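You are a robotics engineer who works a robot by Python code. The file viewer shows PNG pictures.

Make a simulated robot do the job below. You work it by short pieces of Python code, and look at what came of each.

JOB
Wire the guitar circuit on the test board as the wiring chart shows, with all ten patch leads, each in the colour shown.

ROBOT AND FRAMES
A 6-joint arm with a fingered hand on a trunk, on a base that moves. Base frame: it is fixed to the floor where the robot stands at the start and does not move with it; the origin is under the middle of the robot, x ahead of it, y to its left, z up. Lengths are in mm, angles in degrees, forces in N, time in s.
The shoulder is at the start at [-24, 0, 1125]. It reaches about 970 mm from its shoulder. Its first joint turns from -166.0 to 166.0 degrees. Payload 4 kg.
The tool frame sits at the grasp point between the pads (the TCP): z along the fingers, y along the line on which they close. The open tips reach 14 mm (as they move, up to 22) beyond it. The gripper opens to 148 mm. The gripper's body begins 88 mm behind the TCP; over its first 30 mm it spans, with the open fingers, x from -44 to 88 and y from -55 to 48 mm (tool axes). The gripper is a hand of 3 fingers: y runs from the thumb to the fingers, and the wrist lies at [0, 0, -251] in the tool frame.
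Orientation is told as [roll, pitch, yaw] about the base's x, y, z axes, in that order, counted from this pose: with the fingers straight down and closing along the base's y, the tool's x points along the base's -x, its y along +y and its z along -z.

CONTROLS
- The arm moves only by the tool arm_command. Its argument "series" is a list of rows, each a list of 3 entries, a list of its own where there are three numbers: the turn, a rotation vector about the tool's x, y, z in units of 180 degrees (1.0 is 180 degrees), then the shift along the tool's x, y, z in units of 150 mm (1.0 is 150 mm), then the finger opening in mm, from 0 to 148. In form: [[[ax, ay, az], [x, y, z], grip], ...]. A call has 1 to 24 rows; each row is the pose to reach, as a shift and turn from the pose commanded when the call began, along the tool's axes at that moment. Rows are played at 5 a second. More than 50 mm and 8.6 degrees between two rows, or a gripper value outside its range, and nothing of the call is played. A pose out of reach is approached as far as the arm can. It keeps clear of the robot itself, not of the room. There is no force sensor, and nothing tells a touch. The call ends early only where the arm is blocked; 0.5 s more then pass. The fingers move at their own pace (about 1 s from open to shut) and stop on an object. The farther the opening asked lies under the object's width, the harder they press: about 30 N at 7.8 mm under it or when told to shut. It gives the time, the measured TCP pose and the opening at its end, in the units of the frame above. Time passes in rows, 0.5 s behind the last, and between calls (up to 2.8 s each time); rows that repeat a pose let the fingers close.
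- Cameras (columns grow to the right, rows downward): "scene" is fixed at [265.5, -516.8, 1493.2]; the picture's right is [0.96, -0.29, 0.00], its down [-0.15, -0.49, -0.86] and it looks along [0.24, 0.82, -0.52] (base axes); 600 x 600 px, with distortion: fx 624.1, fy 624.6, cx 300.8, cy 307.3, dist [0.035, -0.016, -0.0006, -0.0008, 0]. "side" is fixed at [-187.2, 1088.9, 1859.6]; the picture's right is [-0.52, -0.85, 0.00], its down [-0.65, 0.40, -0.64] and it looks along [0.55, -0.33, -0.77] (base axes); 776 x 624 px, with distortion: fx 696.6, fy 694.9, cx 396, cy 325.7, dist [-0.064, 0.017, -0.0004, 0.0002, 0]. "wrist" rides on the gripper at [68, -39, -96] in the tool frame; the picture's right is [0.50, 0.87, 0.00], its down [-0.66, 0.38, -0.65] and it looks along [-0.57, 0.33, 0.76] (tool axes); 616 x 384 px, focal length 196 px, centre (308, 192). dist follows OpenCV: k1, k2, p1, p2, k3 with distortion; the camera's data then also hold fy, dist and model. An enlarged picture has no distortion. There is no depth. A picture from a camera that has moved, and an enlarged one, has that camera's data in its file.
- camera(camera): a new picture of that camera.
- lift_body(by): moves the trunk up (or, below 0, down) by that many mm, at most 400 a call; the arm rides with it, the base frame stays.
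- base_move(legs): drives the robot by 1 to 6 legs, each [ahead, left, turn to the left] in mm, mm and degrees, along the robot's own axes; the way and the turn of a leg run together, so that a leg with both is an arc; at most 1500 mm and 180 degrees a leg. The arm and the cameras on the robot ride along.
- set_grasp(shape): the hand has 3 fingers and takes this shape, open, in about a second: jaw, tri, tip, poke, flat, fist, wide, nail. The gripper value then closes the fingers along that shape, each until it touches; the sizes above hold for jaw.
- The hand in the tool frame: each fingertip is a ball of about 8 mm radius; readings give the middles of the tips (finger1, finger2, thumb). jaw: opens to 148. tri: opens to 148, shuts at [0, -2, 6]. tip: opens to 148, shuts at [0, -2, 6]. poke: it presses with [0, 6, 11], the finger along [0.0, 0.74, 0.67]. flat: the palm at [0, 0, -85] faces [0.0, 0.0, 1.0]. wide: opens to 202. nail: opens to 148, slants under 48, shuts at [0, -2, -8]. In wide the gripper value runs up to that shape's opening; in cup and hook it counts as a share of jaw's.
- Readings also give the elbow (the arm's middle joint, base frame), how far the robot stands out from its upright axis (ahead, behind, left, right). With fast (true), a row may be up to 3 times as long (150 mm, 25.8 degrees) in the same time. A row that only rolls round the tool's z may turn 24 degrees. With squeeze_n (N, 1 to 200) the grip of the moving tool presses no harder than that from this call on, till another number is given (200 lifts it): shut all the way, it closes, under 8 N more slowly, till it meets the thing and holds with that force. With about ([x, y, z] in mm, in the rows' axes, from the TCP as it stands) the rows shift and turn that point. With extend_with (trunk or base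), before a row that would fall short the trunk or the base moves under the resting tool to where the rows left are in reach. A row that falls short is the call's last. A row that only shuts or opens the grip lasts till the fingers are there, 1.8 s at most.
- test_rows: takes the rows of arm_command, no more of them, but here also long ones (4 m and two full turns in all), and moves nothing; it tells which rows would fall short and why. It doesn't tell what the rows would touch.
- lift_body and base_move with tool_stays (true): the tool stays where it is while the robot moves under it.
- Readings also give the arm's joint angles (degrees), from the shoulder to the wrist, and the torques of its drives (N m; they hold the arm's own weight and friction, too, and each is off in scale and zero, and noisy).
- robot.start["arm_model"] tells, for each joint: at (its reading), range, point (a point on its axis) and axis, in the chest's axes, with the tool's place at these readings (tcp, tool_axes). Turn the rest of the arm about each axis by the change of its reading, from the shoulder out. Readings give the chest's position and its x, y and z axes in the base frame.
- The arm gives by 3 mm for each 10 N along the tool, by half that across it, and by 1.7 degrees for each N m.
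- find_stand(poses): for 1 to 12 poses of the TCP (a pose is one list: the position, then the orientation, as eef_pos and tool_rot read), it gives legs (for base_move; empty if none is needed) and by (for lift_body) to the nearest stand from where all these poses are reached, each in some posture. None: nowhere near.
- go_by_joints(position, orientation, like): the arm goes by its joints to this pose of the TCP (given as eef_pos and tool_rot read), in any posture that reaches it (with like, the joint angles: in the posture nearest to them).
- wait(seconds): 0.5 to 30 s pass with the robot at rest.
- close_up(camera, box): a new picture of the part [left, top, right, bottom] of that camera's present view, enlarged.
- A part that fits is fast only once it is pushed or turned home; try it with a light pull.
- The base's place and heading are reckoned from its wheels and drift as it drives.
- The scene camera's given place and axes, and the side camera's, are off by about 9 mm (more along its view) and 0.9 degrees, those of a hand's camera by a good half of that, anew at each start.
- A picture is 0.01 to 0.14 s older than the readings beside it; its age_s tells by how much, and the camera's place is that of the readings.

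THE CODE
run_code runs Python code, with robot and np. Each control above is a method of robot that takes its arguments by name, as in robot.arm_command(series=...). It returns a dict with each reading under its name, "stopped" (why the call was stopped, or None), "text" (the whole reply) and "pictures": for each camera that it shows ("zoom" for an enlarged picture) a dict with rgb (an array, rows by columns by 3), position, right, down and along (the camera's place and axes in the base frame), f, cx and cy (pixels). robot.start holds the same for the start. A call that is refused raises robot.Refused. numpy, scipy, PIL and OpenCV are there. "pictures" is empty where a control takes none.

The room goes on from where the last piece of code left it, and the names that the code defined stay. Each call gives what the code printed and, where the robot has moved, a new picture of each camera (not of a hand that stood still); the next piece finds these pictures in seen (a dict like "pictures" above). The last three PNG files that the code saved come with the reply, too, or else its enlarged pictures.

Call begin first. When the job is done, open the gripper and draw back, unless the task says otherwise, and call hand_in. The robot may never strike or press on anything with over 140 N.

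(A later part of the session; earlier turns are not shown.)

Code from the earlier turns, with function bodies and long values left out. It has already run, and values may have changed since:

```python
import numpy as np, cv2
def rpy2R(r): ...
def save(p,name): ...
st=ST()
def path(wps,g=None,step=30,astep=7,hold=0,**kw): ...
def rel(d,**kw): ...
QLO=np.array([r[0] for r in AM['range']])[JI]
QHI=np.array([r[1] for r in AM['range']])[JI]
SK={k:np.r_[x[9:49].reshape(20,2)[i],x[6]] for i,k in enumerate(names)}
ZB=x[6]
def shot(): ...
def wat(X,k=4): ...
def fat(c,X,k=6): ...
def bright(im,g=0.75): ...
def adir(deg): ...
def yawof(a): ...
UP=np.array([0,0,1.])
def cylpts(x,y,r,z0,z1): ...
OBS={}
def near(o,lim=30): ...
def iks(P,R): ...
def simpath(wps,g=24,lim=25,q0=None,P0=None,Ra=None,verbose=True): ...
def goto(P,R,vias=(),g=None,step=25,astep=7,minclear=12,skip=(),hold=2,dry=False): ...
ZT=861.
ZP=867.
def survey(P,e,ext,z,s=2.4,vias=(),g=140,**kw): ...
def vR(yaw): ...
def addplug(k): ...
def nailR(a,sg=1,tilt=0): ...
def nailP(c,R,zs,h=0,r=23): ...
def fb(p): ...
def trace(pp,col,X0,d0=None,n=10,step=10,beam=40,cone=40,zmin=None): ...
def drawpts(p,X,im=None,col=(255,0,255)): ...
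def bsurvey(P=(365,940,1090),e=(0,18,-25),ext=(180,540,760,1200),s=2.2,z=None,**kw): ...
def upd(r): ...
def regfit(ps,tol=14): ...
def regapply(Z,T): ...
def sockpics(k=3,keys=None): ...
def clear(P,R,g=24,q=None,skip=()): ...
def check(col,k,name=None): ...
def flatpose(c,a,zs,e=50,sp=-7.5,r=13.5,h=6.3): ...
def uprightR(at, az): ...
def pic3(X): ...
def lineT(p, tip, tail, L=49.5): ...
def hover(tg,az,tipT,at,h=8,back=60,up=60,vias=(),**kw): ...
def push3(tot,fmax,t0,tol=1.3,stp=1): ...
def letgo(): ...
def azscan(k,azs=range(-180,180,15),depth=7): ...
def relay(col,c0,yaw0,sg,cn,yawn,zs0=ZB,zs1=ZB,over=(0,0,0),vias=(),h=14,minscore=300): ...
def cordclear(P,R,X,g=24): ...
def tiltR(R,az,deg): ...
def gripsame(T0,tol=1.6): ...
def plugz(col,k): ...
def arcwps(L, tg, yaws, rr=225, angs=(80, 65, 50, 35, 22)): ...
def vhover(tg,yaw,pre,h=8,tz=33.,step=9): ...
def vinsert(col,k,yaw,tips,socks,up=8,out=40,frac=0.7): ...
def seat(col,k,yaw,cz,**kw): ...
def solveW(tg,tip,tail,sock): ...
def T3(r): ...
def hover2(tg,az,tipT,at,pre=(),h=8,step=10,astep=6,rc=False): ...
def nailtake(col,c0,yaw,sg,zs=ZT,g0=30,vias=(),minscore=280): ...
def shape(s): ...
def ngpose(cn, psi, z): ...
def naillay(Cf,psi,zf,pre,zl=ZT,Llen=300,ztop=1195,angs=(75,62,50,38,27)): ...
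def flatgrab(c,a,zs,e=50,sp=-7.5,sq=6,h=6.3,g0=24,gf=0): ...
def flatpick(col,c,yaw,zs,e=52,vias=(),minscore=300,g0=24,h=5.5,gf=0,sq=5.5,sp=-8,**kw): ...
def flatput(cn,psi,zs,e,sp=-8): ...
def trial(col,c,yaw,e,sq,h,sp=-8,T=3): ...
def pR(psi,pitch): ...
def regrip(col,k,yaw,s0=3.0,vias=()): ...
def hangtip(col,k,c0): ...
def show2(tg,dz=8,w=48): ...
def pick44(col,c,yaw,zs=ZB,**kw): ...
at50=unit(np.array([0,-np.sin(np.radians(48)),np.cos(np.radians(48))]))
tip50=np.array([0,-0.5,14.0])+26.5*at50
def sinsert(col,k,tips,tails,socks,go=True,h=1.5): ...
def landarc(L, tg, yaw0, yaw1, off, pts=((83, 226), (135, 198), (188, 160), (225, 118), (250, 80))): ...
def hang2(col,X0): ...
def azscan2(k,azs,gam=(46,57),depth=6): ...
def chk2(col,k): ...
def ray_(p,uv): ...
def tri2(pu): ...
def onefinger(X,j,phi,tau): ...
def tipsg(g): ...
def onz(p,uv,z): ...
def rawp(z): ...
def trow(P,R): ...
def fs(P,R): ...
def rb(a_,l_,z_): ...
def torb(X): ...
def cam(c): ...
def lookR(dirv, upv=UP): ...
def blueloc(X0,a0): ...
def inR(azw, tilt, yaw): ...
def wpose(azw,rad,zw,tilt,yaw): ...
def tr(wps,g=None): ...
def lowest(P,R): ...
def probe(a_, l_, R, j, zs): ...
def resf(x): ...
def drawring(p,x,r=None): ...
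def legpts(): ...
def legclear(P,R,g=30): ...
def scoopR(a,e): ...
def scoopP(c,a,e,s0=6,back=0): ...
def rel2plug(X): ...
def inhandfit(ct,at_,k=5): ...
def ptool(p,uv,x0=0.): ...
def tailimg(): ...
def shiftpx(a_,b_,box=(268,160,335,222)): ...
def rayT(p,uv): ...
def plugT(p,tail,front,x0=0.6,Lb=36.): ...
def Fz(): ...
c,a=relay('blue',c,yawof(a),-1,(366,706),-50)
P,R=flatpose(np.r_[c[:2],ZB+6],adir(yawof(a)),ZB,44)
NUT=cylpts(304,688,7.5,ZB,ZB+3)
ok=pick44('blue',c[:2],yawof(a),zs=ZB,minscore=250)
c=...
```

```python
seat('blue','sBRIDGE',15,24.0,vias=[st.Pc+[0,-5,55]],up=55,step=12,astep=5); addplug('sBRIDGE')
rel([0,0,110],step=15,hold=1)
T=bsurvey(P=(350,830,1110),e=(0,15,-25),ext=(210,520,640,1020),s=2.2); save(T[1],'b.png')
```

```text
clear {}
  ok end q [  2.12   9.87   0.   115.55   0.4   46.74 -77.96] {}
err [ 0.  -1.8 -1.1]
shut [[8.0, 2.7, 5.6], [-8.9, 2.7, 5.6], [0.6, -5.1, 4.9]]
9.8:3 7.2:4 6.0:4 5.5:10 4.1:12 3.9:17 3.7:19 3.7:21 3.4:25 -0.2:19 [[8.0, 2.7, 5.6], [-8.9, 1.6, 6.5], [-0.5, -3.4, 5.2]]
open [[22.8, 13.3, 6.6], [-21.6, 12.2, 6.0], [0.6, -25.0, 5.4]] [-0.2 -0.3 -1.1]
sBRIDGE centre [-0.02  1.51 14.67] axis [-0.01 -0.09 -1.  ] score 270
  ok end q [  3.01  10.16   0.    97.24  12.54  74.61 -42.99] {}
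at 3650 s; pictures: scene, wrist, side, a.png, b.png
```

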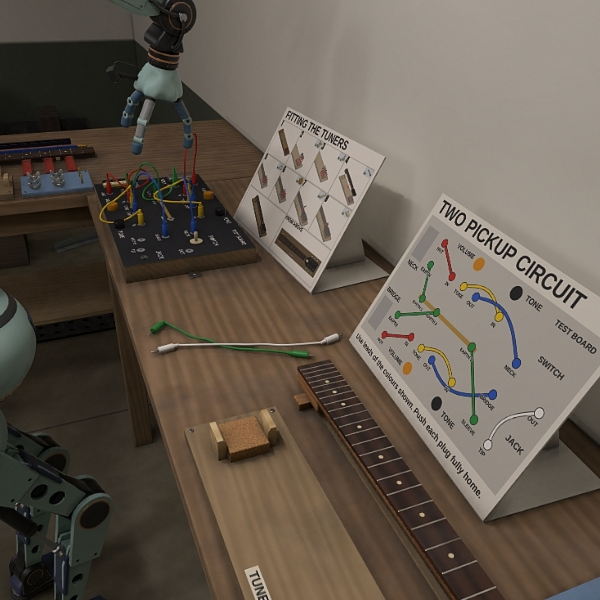

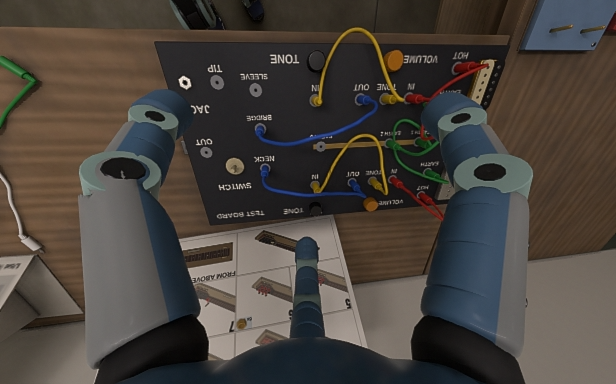

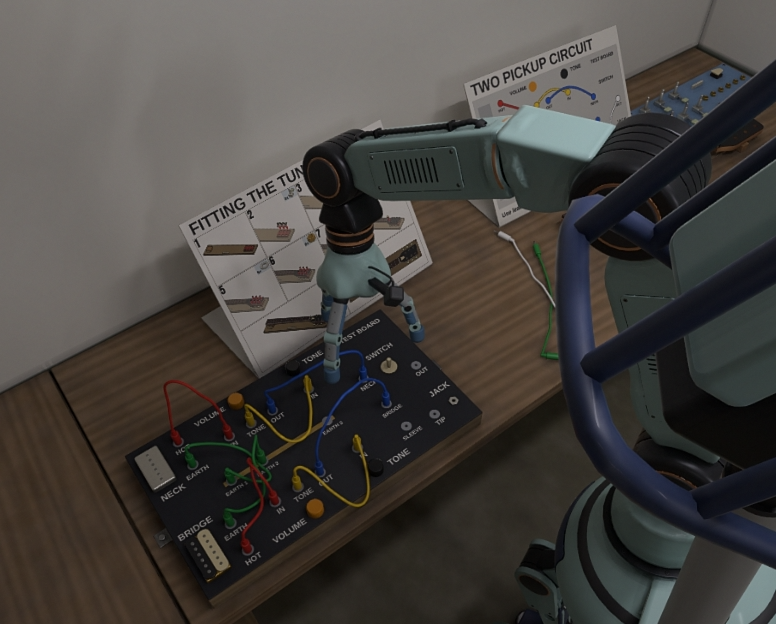

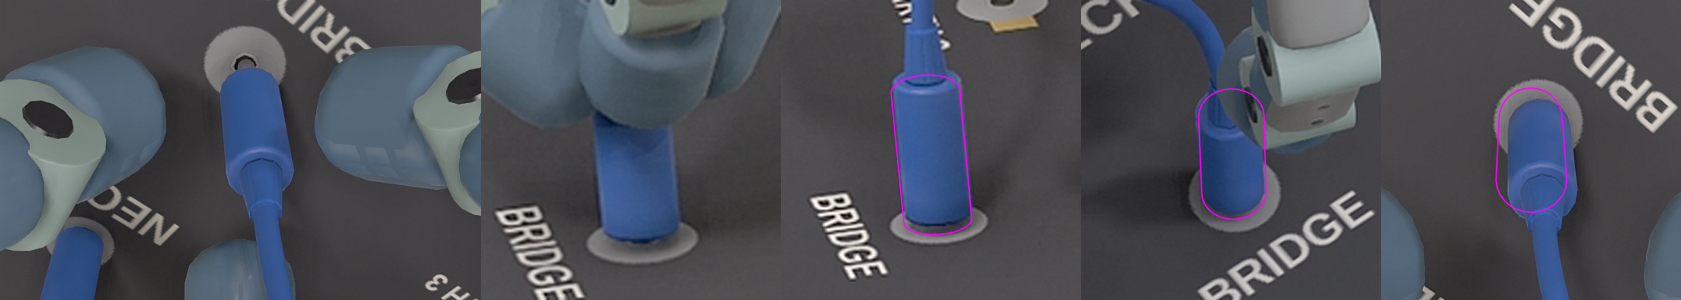

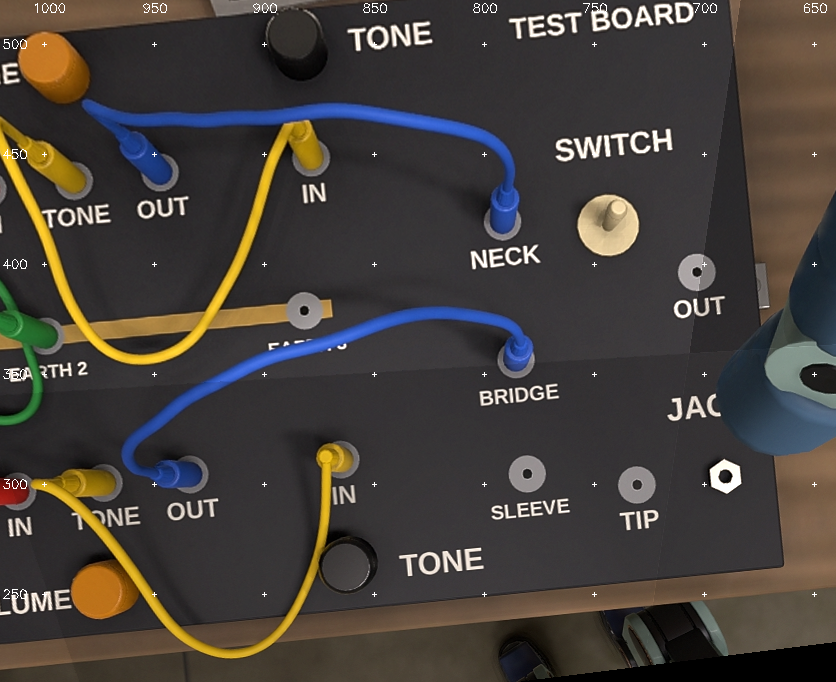

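```python
import inspect, time
upd(robot.wait(seconds=0.5))
ps=sockpics(4); Z,T=regfit(ps)
ims=check('blue','sBRIDGE'); save(np.hstack(ims),'a.png')
T_=[shot()]
print(st.P,st.q)
```

```text
n 6 shift [ 0.78 -1.34  0.  ] deg 0.03 scale 0.9997 res [0.  0.1 0.  0.  0.  0. ]
sBRIDGE centre [ 0.08  0.76 14.74] axis [-0.01 -0.02 -1.  ] score 276
[ 350.25  828.67 1108.2 ] [  3.3  10.4   0.   97.1  12.5  74.8 -43.5]
at 3651 s; pictures: scene, wrist, side, a.png
```

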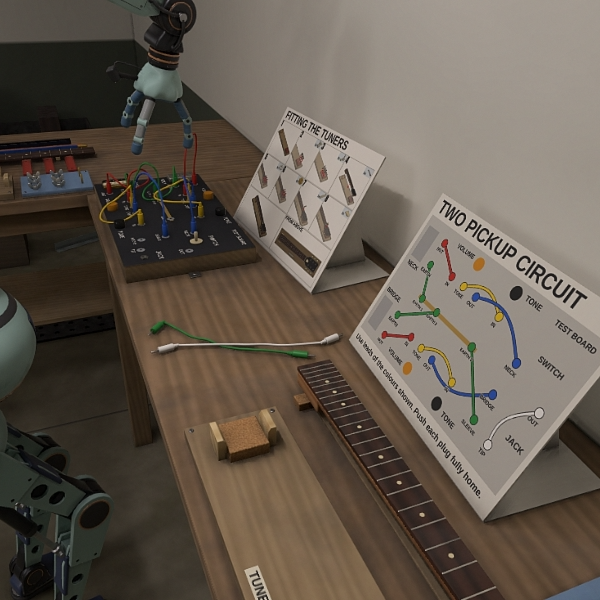

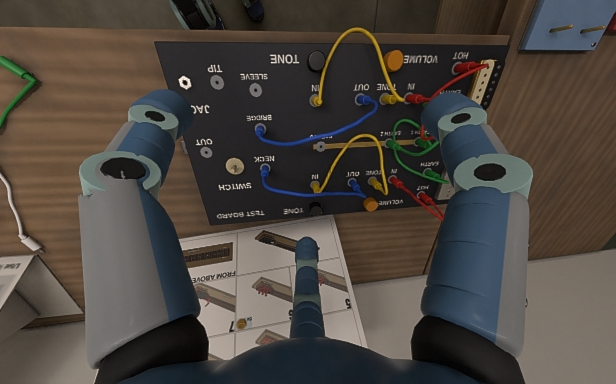

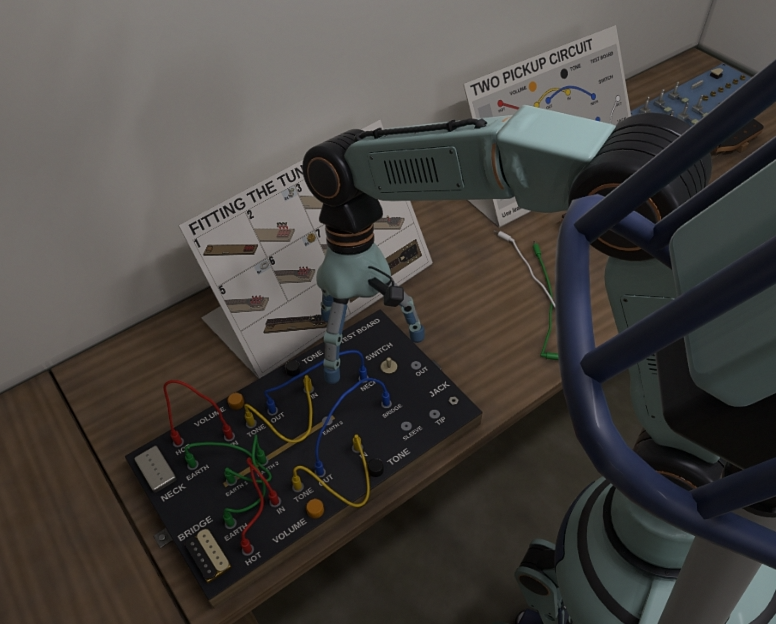

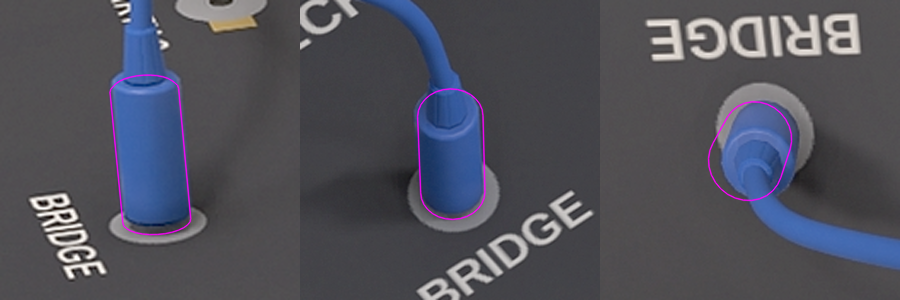

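```python
regapply(Z,T)
ps=sockpics(4); Z,T=regfit(ps)
seat('blue','sBRIDGE',15,14.5,up=55,vias=[[358,790,1060]])
```

```text
n 6 shift [-0.01  0.    0.  ] deg -0.00 scale 0.9997 res [0.  0.1 0.  0.  0.  0. ]
clear {'plugs': (9.0, 'tip2')}
  ok end q [  1.78  10.81   0.   116.16   0.34  45.18 -77.56] {}
err [-0.1 -0.9 -1.8]
shut [[7.1, 4.6, 5.7], [-6.6, 4.3, 6.7], [0.3, -7.7, 5.3]]
-0.5:2 0.5:8 -2.1:10 -2.6:14 -3.3:19 -3.6:23 [[6.0, 4.3, 5.2], [-7.2, 4.4, 4.3], [0.5, -7.7, 6.0]]
open [[20.9, 13.1, 5.9], [-22.2, 13.2, 5.5], [0.4, -25.4, 5.9]] [ 0.8 -0.2 -1.1]
sBRIDGE centre [ 0.01  0.26 13.14] axis [-0.   -0.02 -1.  ] score 264
at 3666 s; pictures: scene, wrist, side, a.png
```

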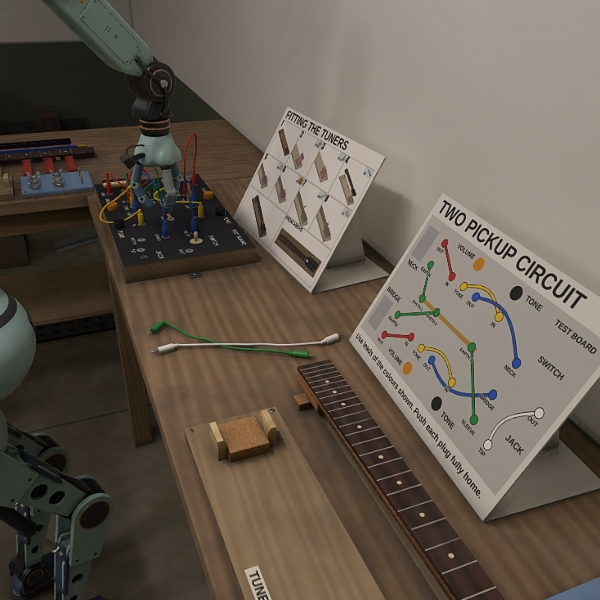

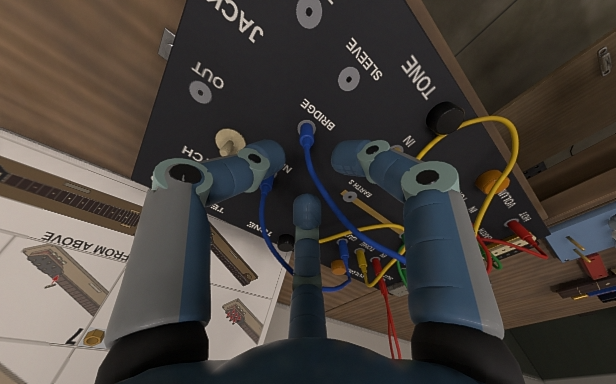

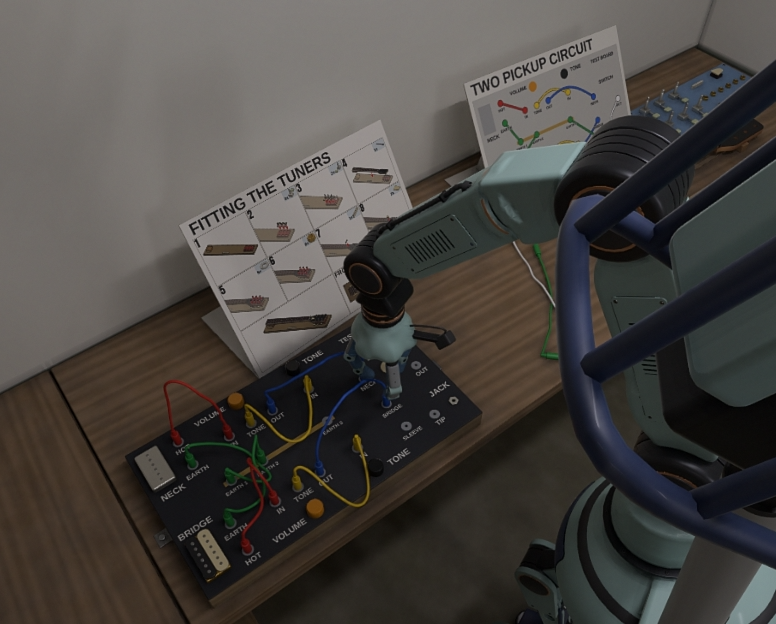

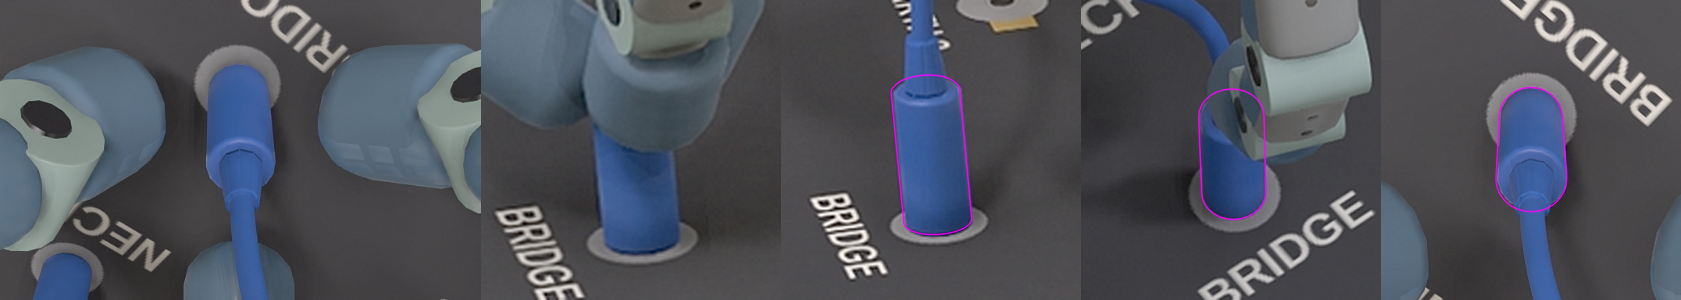

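```python
rel([0,0,110],step=12,hold=1)
T=survey([400,500,1070],[0,15,-30],(220,640,240,700),ZP,vias=[[380,720,1110]],s=1.8); save(T[1],'a.png')
print(ZP,ZT,st.q)
```

```text
ok end q [ 45.95  16.24   0.    98.53   9.32  74.69 -80.61] {}
867.0 861.0 [ 45.8  16.4   0.   98.5   9.1  74.5 -80.5]
at 3674 s; pictures: scene, wrist, side, a.png
```

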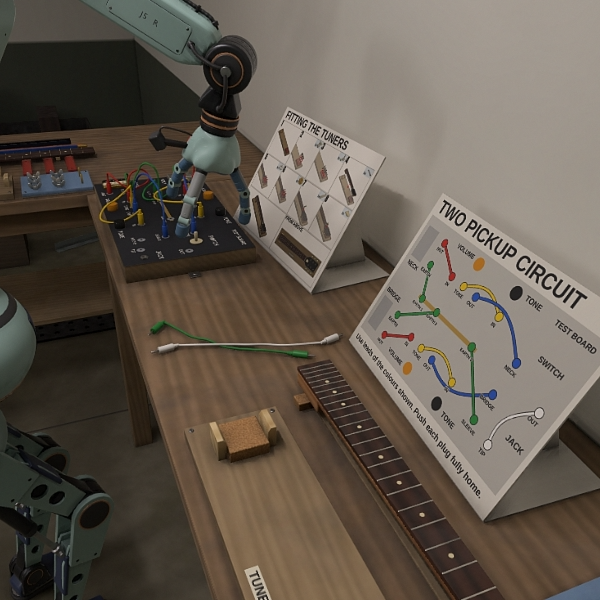

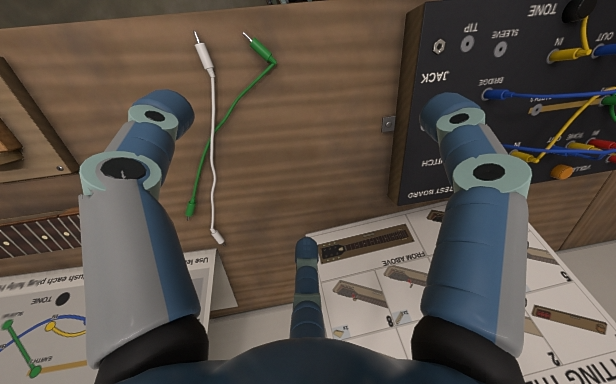

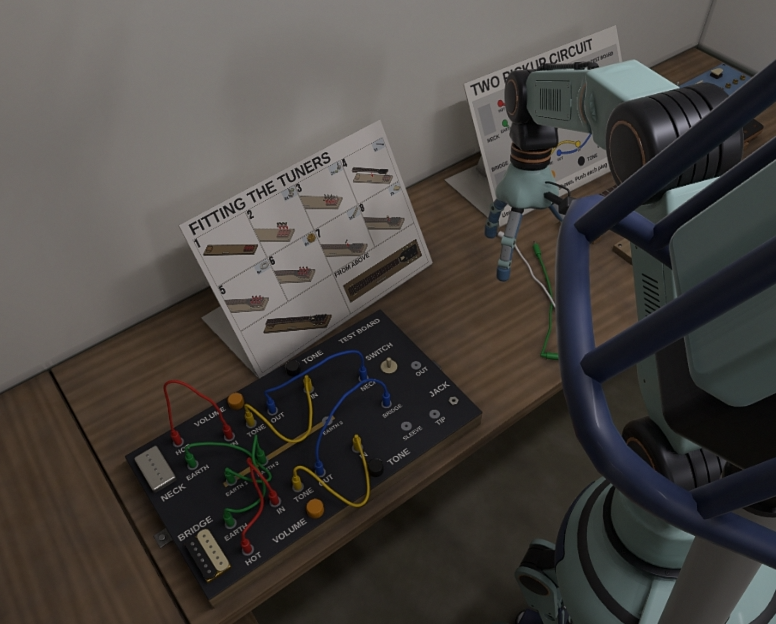

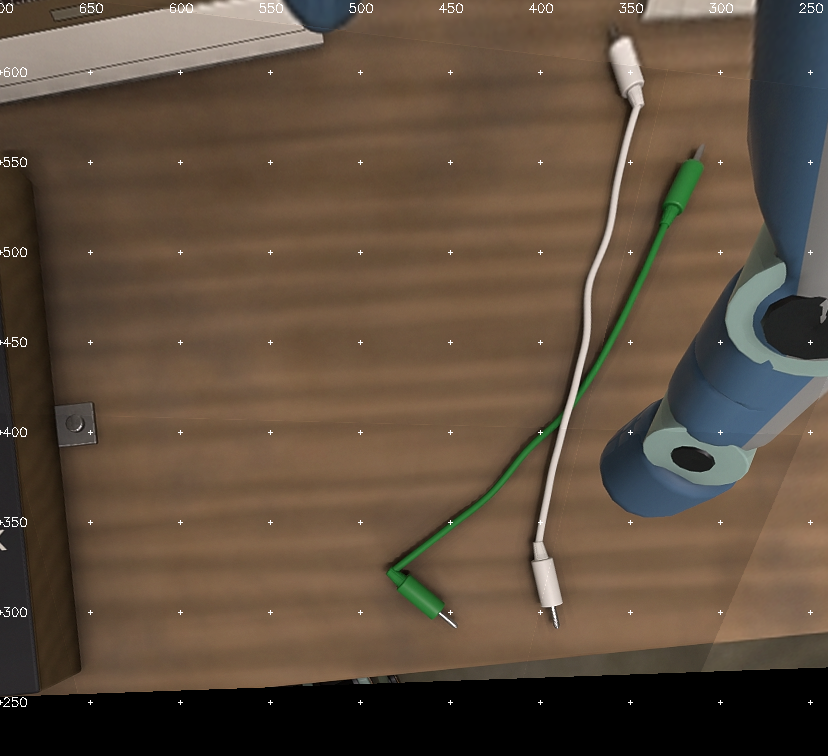

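```python
print(list(OBS))
goto([330,740,1120],rpy2R([0,15,-25]),g=140)
pA=wat(np.array([380,870,950.]),1.6)
goto([400,880,1140],rpy2R([0,15,-25]),g=140)
pB=wat(np.array([380,870,950.]),1.6)
pS=fb(fat('side',np.array([370,880,960.]),4)); pC=fb(fat('scene',np.array([370,880,960.]),5))
pp=[pA,pB,pS,pC]
CORD={}
for name,col,k0 in (('blueB','blue','sBRIDGE'),('blueN','blue','sNECK'),('yelN','yellow','ntIN'),('yelB','yellow','btIN')):
    try:
        r=trace(pp,col,SK[k0]+[0,0,37],UP,n=24,step=10,cone=45)
        X=r[0] if isinstance(r,tuple) else r
        CORD[name]=np.array(X); print(name,np.array(X)[::2].round().astype(int).tolist())
    except Exception as e: print(name,e)
ims=[]
for p in pp:
    im=None
    for X in CORD.values(): im=drawpts(p,X,im)
    ims.append(cv2.resize(im,(int(im.shape[1]*500/im.shape[0]),500)))
save(np.hstack(ims[:2]),'a.png'); save(np.hstack(ims[2:]),'b.png')
```

```text
['board', 'tchart', 'cchart', 'knobs', 'switch', 'pickups', 'neck', 'jig', 'plugs', 'tedge']
  ok end q [ 13.54   2.37   0.   106.54  11.98  75.27 -53.42] {}
  ok end q [  0.48  19.39   0.    77.96  12.21  83.9  -38.31] {}
blueB [[358, 784, 938], [359, 787, 958], [359, 797, 975], [356, 809, 991], [354, 825, 1003], [346, 842, 1010], [339, 860, 1015], [331, 878, 1014], [324, 895, 1008], [318, 910, 996], [313, 922, 981], [308, 931, 964], [306, 934, 944]]
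blueN [[422, 790, 938], [420, 790, 958], [420, 795, 977], [417, 806, 994], [415, 823, 1003], [416, 843, 1008], [417, 862, 1004], [419, 881, 998], [424, 897, 987], [428, 914, 979], [433, 931, 970], [443, 947, 961], [446, 950, 943]]
yelN [[451, 878, 938], [435, 880, 948], [422, 890, 939], [404, 896, 934], [386, 904, 934], [369, 915, 934], [354, 928, 935], [353, 948, 937], [366, 961, 941], [385, 968, 946], [403, 972, 951], [421, 980, 957], [440, 986, 955]]
yelB [[312, 864, 938], [300, 868, 954], [288, 871, 969], [271, 878, 969], [257, 880, 955], [241, 886, 944], [229, 892, 931], [228, 899, 912], [239, 891, 900], [255, 880, 904], [273, 873, 909], [289, 868, 918], [306, 867, 929]]
at 3678 s; pictures: scene, wrist, side, a.png, b.png
```

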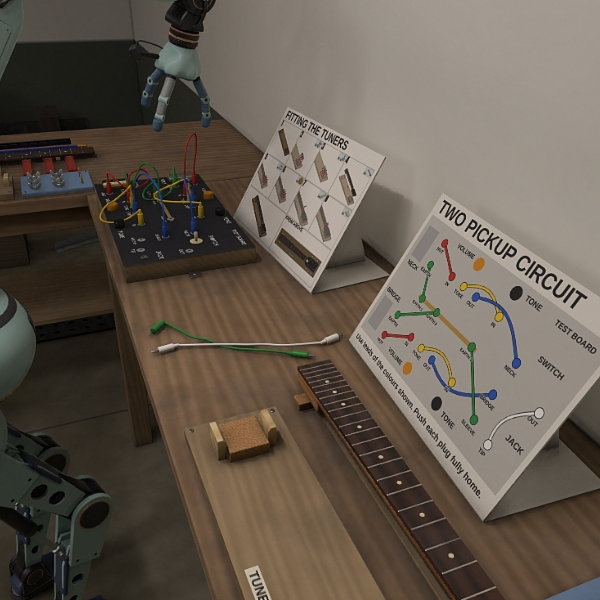

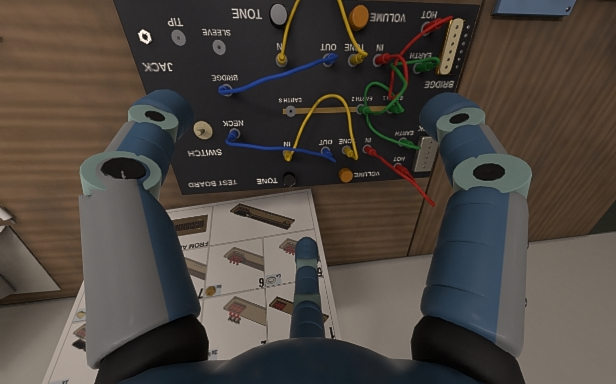

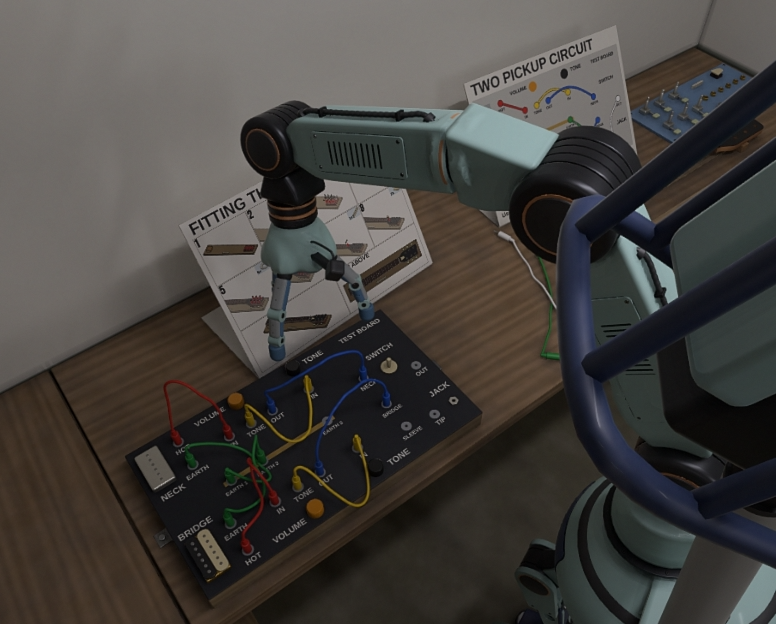

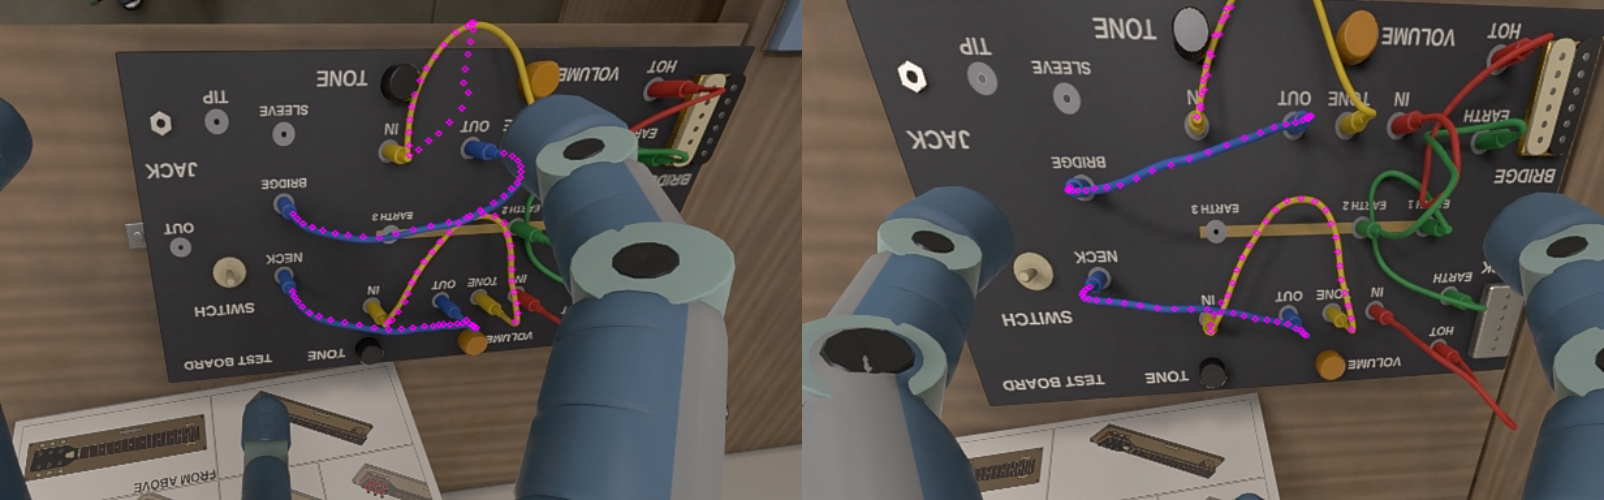

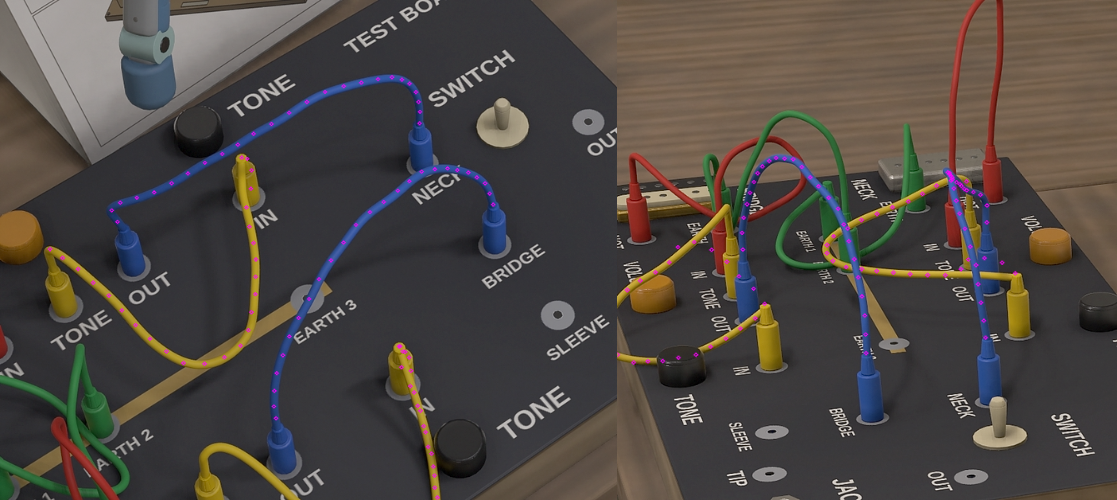

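```python
CORD['yelN'][:4]=[[451,878,938],[441,882,938],[432,886,937],[422,890,936]]
CORD['yelB']=np.array([[312,864,938],[300,866,936],[285,869,933],[270,872,931],[255,877,929],[240,884,928],[228,895,928],[222,912,929],[226,930,932],[240,945,938],[256,956,945],[275,965,952],[292,971,955],[301,974,945.]])
def dens(X,s=3):
    d=np.r_[0,np.cumsum(np.linalg.norm(np.diff(X,axis=0),axis=1))]; t=np.arange(0,d[-1],s); return np.c_[[np.interp(t,d,X[:,i]) for i in range(3)]].T
def cc(P,R,g=10): return {k:(round(float(v[0])),v[1]) for k,X in CORD.items() for v in [cordclear(P,R,dens(X),g)] if v[0]<15}
for k in ('E3','SLEEVE'):
    for yaw in range(-120,121,15):
        P=SK[k]+[0,0,22]; R=vR(yaw); qs=[q for q in iks(P,R) if q[5]>0]
        print(k,yaw,qs[0][6].round() if qs else None,cc(P,R,10),cc(P+UP*14,R,30),{a:b for a,b in near(clear(P,R,10),20).items() if a!='board'})
def azscan3(k,azs,gam=(46,57),depth=6):
    for az in azs:
        o=[]
        for g_ in gam:
            at=np.array([0,-np.sin(np.radians(g_)),np.cos(np.radians(g_))]); tt=np.array([0,-0.5,13.5])+26.5*at
            Rv=uprightR(at,az); Pv=SK[k]-UP*depth-Rv@tt; qs=iks(Pv,Rv); qs=[q for q in qs if q[5]>0]
            o.append((qs[0][[4,5,6]].round().astype(int).tolist() if qs else None,{a:round(b[0]) for a,b in near(clear(Pv,Rv,10),20).items() if a!='board'},{a:b[0] for a,b in cc(Pv,Rv).items()}))
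        print(k,az,*o)
for k in ('SLEEVE','TIP','sOUT'): azscan3(k,range(-180,180,20))
```

```text
E3 -120 67.0 {'blueB': (10, 'f2'), 'blueN': (-4, 'f0'), 'yelN': (-7, 'f0')} {'blueB': (6, 'f2'), 'blueN': (-12, 'f0'), 'yelN': (-8, 'tip0')} {}
E3 -105 52.0 {'blueB': (4, 'f2'), 'blueN': (3, 'f0'), 'yelN': (-8, 'f0')} {'blueB': (-2, 'f2'), 'blueN': (-2, 'f0'), 'yelN': (-8, 'tip0')} {}
E3 -90 37.0 {'blueB': (-2, 'f2'), 'blueN': (3, 'f1'), 'yelN': (-9, 'f0')} {'blueB': (-5, 'f2'), 'blueN': (-1, 'f1'), 'yelN': (-7, 'tip0')} {}
E3 -75 22.0 {'blueB': (-5, 'f2'), 'blueN': (-5, 'f1'), 'yelN': (-9, 'f0')} {'blueB': (-9, 'f2'), 'blueN': (-9, 'f1'), 'yelN': (-7, 'tip0')} {}
E3 -60 7.0 {'blueB': (-5, 'f2'), 'blueN': (-10, 'f1'), 'yelN': (-8, 'f0')} {'blueB': (-8, 'f2'), 'blueN': (-7, 'f1'), 'yelN': (-8, 'tip0')} {}
E3 -45 -8.0 {'blueB': (-1, 'f2'), 'blueN': (-8, 'f1'), 'yelN': (-6, 'f0')} {'blueB': (-6, 'f2'), 'blueN': (-2, 'f1'), 'yelN': (-6, 'tip0')} {}
E3 -30 -23.0 {'blueB': (3, 'f2'), 'blueN': (-6, 'f1'), 'yelN': (-1, 'f0')} {'blueB': (-3, 'f2'), 'blueN': (-1, 'f1'), 'yelN': (0, 'tip0')} {}
E3 -15 -38.0 {'blueB': (9, 'f2'), 'blueN': (-11, 'f1'), 'yelN': (-3, 'f1')} {'blueB': (5, 'f2'), 'blueN': (-4, 'f1'), 'yelN': (-3, 'tip1')} {}
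E3 0 -53.0 {'blueB': (10, 'f0'), 'blueN': (-4, 'f1'), 'yelN': (-7, 'f1')} {'blueB': (6, 'f0'), 'blueN': (-12, 'f1'), 'yelN': (-8, 'tip1')} {}
E3 15 -68.0 {'blueB': (4, 'f0'), 'blueN': (3, 'f1'), 'yelN': (-8, 'f1')} {'blueB': (-2, 'f0'), 'blueN': (-2, 'f1'), 'yelN': (-8, 'tip1')} {}
E3 30 -83.0 {'blueB': (-2, 'f0'), 'blueN': (3, 'f2'), 'yelN': (-9, 'f1')} {'blueB': (-5, 'f0'), 'blueN': (-1, 'f2'), 'yelN': (-7, 'tip1')} {}
E3 45 -98.0 {'blueB': (-5, 'f0'), 'blueN': (-5, 'f2'), 'yelN': (-9, 'f1')} {'blueB': (-9, 'f0'), 'blueN': (-9, 'f2'), 'yelN': (-7, 'tip1')} {}
E3 60 -113.0 {'blueB': (-5, 'f0'), 'blueN': (-10, 'f2'), 'yelN': (-8, 'f1')} {'blueB': (-8, 'f0'), 'blueN': (-7, 'f2'), 'yelN': (-8, 'tip1')} {}
E3 75 -128.0 {'blueB': (-1, 'f0'), 'blueN': (-8, 'f2'), 'yelN': (-6, 'f1')} {'blueB': (-6, 'f0'), 'blueN': (-2, 'f2'), 'yelN': (-6, 'tip1')} {}
E3 90 -143.0 {'blueB': (3, 'f0'), 'blueN': (-6, 'f2'), 'yelN': (-1, 'f1')} {'blueB': (-3, 'f0'), 'blueN': (-1, 'f2'), 'yelN': (0, 'tip1')} {}
E3 105 -158.0 {'blueB': (9, 'f0'), 'blueN': (-11, 'f2'), 'yelN': (-3, 'f2')} {'blueB': (5, 'f0'), 'blueN': (-4, 'f2'), 'yelN': (-3, 'tip2')} {}
E3 120 None {'blueB': (10, 'f1'), 'blueN': (-4, 'f2'), 'yelN': (-7, 'f2')} {'blueB': (6, 'f1'), 'blueN': (-12, 'f2'), 'yelN': (-8, 'tip2')} {}
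SLEEVE -120 61.0 {'blueB': (1, 'f0')} {'blueB': (-6, 'f0')} {'plugs': (13.4, 'f0')}
SLEEVE -105 46.0 {'blueB': (8, 'f0')} {'blueB': (2, 'f0')} {}
SLEEVE -90 31.0 {} {'blueB': (12, 'f0')} {}
SLEEVE -75 16.0 {} {} {}
SLEEVE -60 1.0 {} {} {'plugs': (18.4, 'f1')}
SLEEVE -45 -14.0 {'blueB': (11, 'f1')} {'blueB': (12, 'f1')} {'plugs': (11.9, 'f1')}
SLEEVE -30 -29.0 {'blueB': (0, 'f1')} {'blueB': (3, 'f1')} {'plugs': (8.1, 'f1')}
SLEEVE -15 -44.0 {'blueB': (-4, 'f1')} {'blueB': (-6, 'f1')} {'plugs': (8.7, 'f1')}
SLEEVE 0 -59.0 {'blueB': (1, 'f1')} {'blueB': (-6, 'f1')} {'plugs': (13.4, 'f1')}
SLEEVE 15 -74.0 {'blueB': (8, 'f1')} {'blueB': (2, 'f1')} {}
SLEEVE 30 -89.0 {} {'blueB': (12, 'f1')} {}
SLEEVE 45 -104.0 {} {} {}
SLEEVE 60 -119.0 {} {} {'plugs': (18.4, 'f2')}
SLEEVE 75 -134.0 {'blueB': (11, 'f2')} {'blueB': (12, 'f2')} {'plugs': (11.9, 'f2')}
SLEEVE 90 -149.0 {'blueB': (0, 'f2')} {'blueB': (3, 'f2')} {'plugs': (8.1, 'f2')}
SLEEVE 105 -164.0 {'blueB': (-4, 'f2')} {'blueB': (-6, 'f2')} {'plugs': (8.7, 'f2')}
SLEEVE 120 None {'blueB': (1, 'f2')} {'blueB': (-6, 'f2')} {'plugs': (13.4, 'f2')}
SLEEVE -180 (None, {}, {}) (None, {}, {})
SLEEVE -160 (None, {}, {}) (None, {}, {})
SLEEVE -140 (None, {}, {}) (None, {}, {})
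SLEEVE -120 (None, {}, {}) (None, {}, {})
SLEEVE -100 ([92, 49, -167], {}, {}) (None, {}, {})
SLEEVE -80 ([68, 54, -160], {'plugs': 20}, {}) ([71, 64, -168], {'plugs': 20}, {})
SLEEVE -60 ([51, 62, -157], {'plugs': 17}, {'blueB': 5}) ([54, 72, -163], {'plugs': 13}, {'blueB': 7})
SLEEVE -40 ([37, 71, -158], {'plugs': 18}, {'blueB': -3}) ([40, 80, -161], {'plugs': 12}, {'blueB': -7})
SLEEVE -20 ([26, 78, -162], {'plugs': 7}, {'blueB': -5}) ([28, 89, -163], {'plugs': 7, 'switch': 10}, {'blueB': -10})
SLEEVE 0 ([16, 84, -168], {'plugs': -8}, {'blueB': -6, 'blueN': -5}) ([17, 96, -169], {'plugs': -9, 'switch': 18}, {'blueB': -2, 'blueN': -18})
SLEEVE 20 (None, {'plugs': -2}, {'blueB': -7, 'blueN': -20}) (None, {'plugs': -2, 'switch': 11}, {'blueB': 4, 'blueN': -41})
SLEEVE 40 (None, {'plugs': 14}, {'blueB': -12, 'blueN': -9}) (None, {'plugs': 2}, {'blueB': 1, 'blueN': -28})
SLEEVE 60 ([-15, 85, 168], {'plugs': 17}, {'blueB': -25, 'blueN': 1}) ([-17, 96, 169], {'plugs': 12}, {'blueB': -9, 'blueN': 9})
SLEEVE 80 ([-26, 79, 162], {'plugs': -6}, {'blueB': -34, 'blueN': 9, 'yelB': -3}) ([-28, 89, 164], {'plugs': -7}, {'blueB': -36, 'yelN': -3, 'yelB': 1})
SLEEVE 100 ([-37, 71, 158], {'plugs': 5, 'knobs': 10}, {'blueB': -3, 'yelB': -2}) ([-40, 81, 162], {'knobs': 5, 'plugs': 5}, {'blueB': -8, 'yelN': -3, 'yelB': -8})
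SLEEVE 120 ([-50, 63, 157], {'knobs': 2, 'plugs': 18}, {'blueB': -12, 'yelB': 13}) ([-53, 72, 163], {'plugs': -6, 'knobs': -5}, {'blueB': -10, 'yelB': 1})
SLEEVE 140 ([-68, 55, 160], {'knobs': 17}, {}) ([-70, 65, 168], {'knobs': 14}, {})
SLEEVE 160 ([-91, 49, 166], {}, {}) (None, {}, {'yelB': 3})
TIP -180 (None, {}, {}) (None, {}, {})
TIP -160 (None, {}, {}) (None, {}, {})
TIP -140 (None, {}, {}) (None, {}, {})
TIP -120 (None, {}, {}) (None, {}, {})
TIP -100 ([84, 51, -168], {}, {}) (None, {}, {})
TIP -80 ([62, 57, -162], {}, {}) ([64, 67, -170], {}, {})
TIP -60 ([47, 64, -161], {}, {}) ([49, 74, -165], {}, {})
TIP -40 ([34, 71, -162], {}, {}) ([36, 81, -165], {}, {})
TIP -20 ([23, 78, -166], {}, {}) ([24, 89, -168], {}, {})
TIP 0 ([13, 83, -172], {}, {}) (None, {'switch': 12}, {})
TIP 20 (None, {'plugs': 16}, {'blueN': 11}) (None, {'plugs': 12}, {'blueB': 8, 'blueN': -10})
TIP 40 (None, {'plugs': -10}, {'blueB': -7, 'blueN': 4}) (None, {'plugs': -9, 'switch': 8}, {'blueB': -8, 'blueN': -24})
TIP 60 ([-18, 80, 167], {'plugs': 6}, {'blueB': -25, 'blueN': -20}) ([-19, 90, 168], {'plugs': -8}, {'blueB': -35, 'blueN': -17})
TIP 80 ([-28, 73, 162], {}, {'blueB': -11, 'blueN': 13}) ([-30, 84, 165], {'plugs': 11}, {'blueB': -24, 'yelB': 12})
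TIP 100 ([-40, 66, 160], {}, {'blueB': 7}) ([-43, 76, 164], {'plugs': 14}, {})
TIP 120 ([-55, 58, 160], {'plugs': 14}, {'yelB': 12}) ([-57, 68, 167], {'plugs': -8}, {'yelB': -9})
TIP 140 ([-74, 52, 165], {}, {}) (None, {'knobs': 13}, {'yelB': 2})
TIP 160 (None, {}, {}) (None, {}, {})
sOUT -180 (None, {}, {}) (None, {}, {})
sOUT -160 (None, {}, {}) (None, {}, {})
sOUT -140 (None, {}, {}) (None, {}, {})
sOUT -120 ([98, 47, -160], {}, {}) ([103, 61, -172], {}, {})
sOUT -100 ([74, 54, -154], {}, {}) ([78, 65, -163], {}, {})
sOUT -80 ([56, 63, -152], {}, {}) ([59, 73, -158], {}, {})
sOUT -60 ([42, 73, -153], {}, {}) ([45, 83, -156], {}, {})
sOUT -40 ([30, 83, -157], {}, {}) ([33, 94, -159], {}, {})
sOUT -20 ([20, 91, -164], {}, {}) ([22, 103, -164], {'switch': 20}, {})
sOUT 0 (None, {}, {}) (None, {'tchart': 6, 'switch': 17}, {})
sOUT 20 (None, {'switch': 16}, {}) (None, {'tchart': 7, 'switch': 12}, {})
sOUT 40 ([-12, 93, 166], {'switch': 3}, {}) ([-14, 106, 166], {'switch': 2}, {})
sOUT 60 ([-22, 86, 158], {'switch': -8, 'plugs': 10}, {'blueN': 1}) ([-25, 98, 159], {'switch': -9, 'plugs': 8}, {'blueN': -4})
sOUT 80 ([-33, 77, 153], {'plugs': -2, 'switch': 2}, {'blueN': -19}) ([-36, 87, 155], {'plugs': -8, 'switch': 2}, {'blueN': -40})
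sOUT 100 ([-45, 66, 150], {'plugs': 10, 'switch': 15}, {'blueB': -6, 'blueN': -1}) ([-49, 76, 155], {'plugs': 9, 'switch': 11}, {'blueB': -21, 'blueN': -6})
sOUT 120 ([-61, 56, 151], {'plugs': -3}, {'blueB': -7, 'blueN': 9}) ([-66, 66, 159], {'plugs': -9, 'switch': 17}, {'blueB': -24})
sOUT 140 ([-83, 47, 156], {}, {'blueB': -4}) ([-88, 59, 167], {'switch': 20}, {'blueB': 12})
sOUT 160 ([-114, 42, 166], {}, {}) (None, {}, {})
at 3678 s; pictures: none, as the robot has not moved
```

```python
print(QLO,QHI)
H=np.array([583,344.])
park=[(169,235,980,190),(150,215,1010,160),(125,235,970,128),(105,262,905,105),(103,268,873,103)]
for sg in (1,-1):
    c0=np.array([317,396,ZT+6.]); R=nailR(adir(-170),sg); P=nailP(c0,R,ZT,0)
    st.ng=(c0,-170,P,R,sg)
    out=[]
    for az,r,z,psi in [(169,271,867,190)]+park:
        Pn,Rn=ngpose(H+adir(az)[:2]*r,psi,z); qs=[q for q in iks(Pn,Rn) if q[5]>0]
        out.append((qs[0][[3,5,6]].round().tolist() if qs else None,{k:round(v[0]) for k,v in near(clear(Pn,Rn,30),40).items()}))
    print(sg,*out,sep='\n  ')
```

```text
[-164.  -84.    2. -164. -115. -172.] [164. 118. 147. 164. 115. 172.]
1
  ([128.0, 22.0, -145.0], {'table': -4})
  ([119.0, 42.0, -136.0], {})
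  ([113.0, 48.0, -94.0], {})
  ([108.0, 45.0, -49.0], {})
  ([95.0, 44.0, -18.0], {'table': 34})
  ([93.0, 41.0, -15.0], {'table': 2, 'board': 20})
-1
  ([127.0, 23.0, 34.0], {'table': -4})
  ([118.0, 42.0, 43.0], {})
  ([113.0, 48.0, 84.0], {})
  ([109.0, 44.0, 130.0], {})
  ([97.0, 42.0, 162.0], {'table': 34})
  ([96.0, 40.0, 164.0], {'table': 2, 'board': 28, 'tchart': 34})
at 3678 s; pictures: none, as the robot has not moved
```

```python
goto([380,600,1110],rpy2R([0,5,20]),g=70)
c,a=nailtake('white',(317,396),-170,1,vias=[[340,420,1020]])
```

```text
ok end q [  28.98    2.3     0.    107.98    2.3    67.58 -110.43] {}
  ok end q [  59.19   19.15    0.    127.43   13.54   30.06 -141.28] {}
plug [316.14 397.2  867.  ] yaw -167.1 score 310 {'table': (3.2, 'f0')} q [  59.4   19.3    0.   127.3   13.7   30.1 -141.6]
recal [ 1.12 -0.8   0.28] [0.44 0.46 0.45] [ 0.07 -0.09  0.04] [0.05 0.01 0.  ]
down [-1.66 -2.08 -0.15] [7.69 7.48 7.24]
shut 14.9 [[10.9, 7.4, -9.4], [-12.3, 6.8, -9.2], [-0.2, -17.0, -8.2]] [-1.76 -2.08 -0.45]
lifted [[12.0, 6.9, -8.5], [-12.8, 7.0, -8.9], [-0.2, -17.0, -8.2]] 14.9
at 3694 s; pictures: scene, wrist, side, a.png, b.png
```

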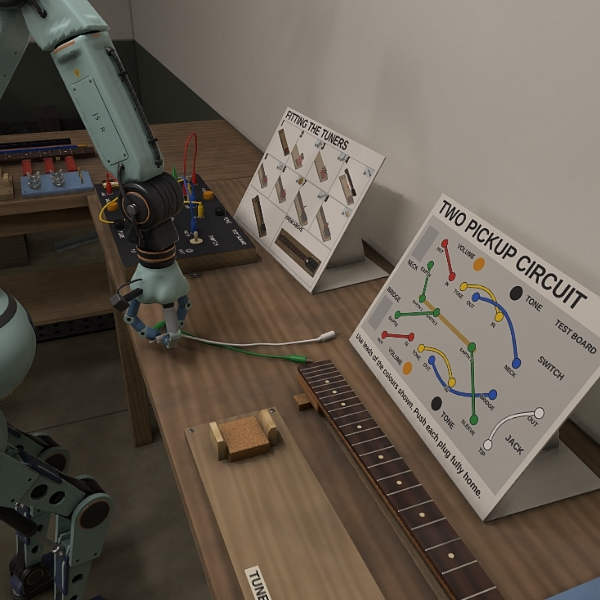

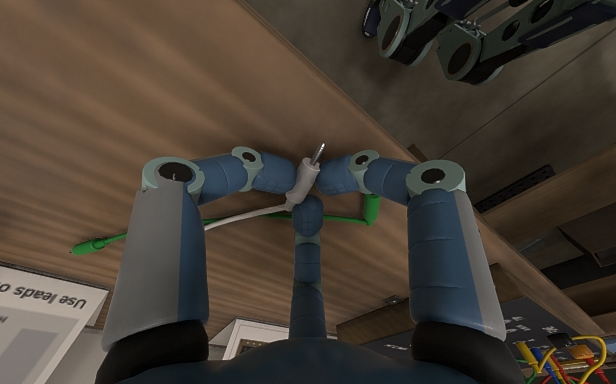

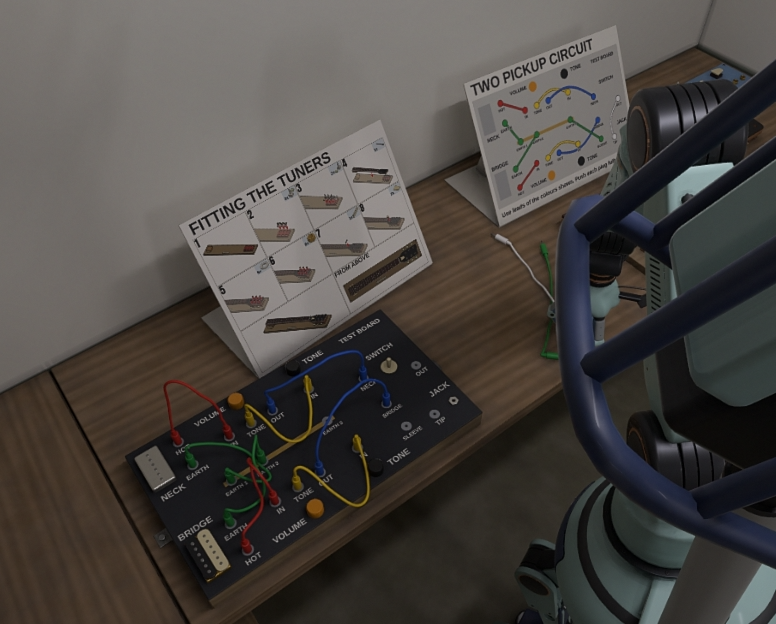

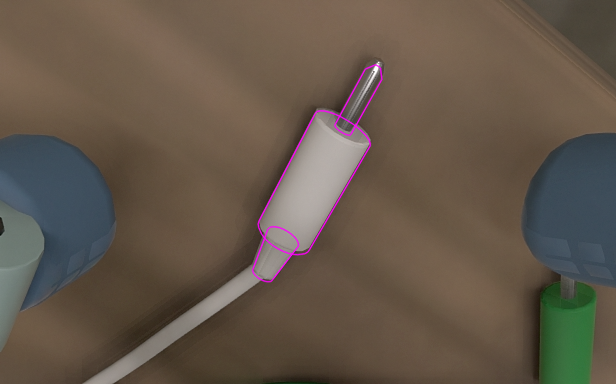

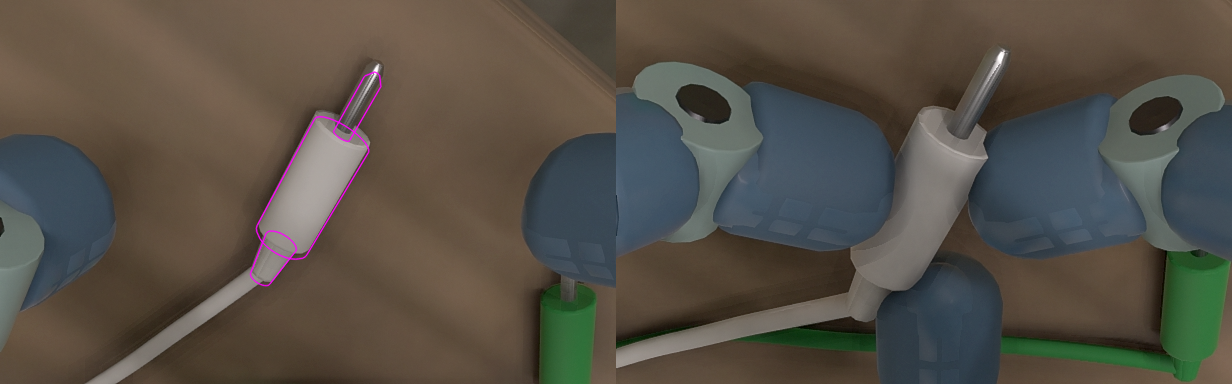

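```python
assert st.r['finger_gap']>10
W=[ngpose(H+adir(169)[:2]*258,193,930)]+[ngpose(H+adir(az)[:2]*r,psi,z) for az,r,z,psi in park[:-1]]
ok,q,w,qs=simpath(W,16); assert ok
path(W[:3],step=10,astep=5,hold=2); print(st.r['finger_gap'])
p1=fb(fat('scene',np.array([470,400,900.]),3)); save(bright(p1),'a.png')
```

```text
ok end q [ 28.7   34.85   0.    94.99   5.48  43.39 -18.02] {}
15.1
at 3699 s; pictures: scene, wrist, side, a.png
```

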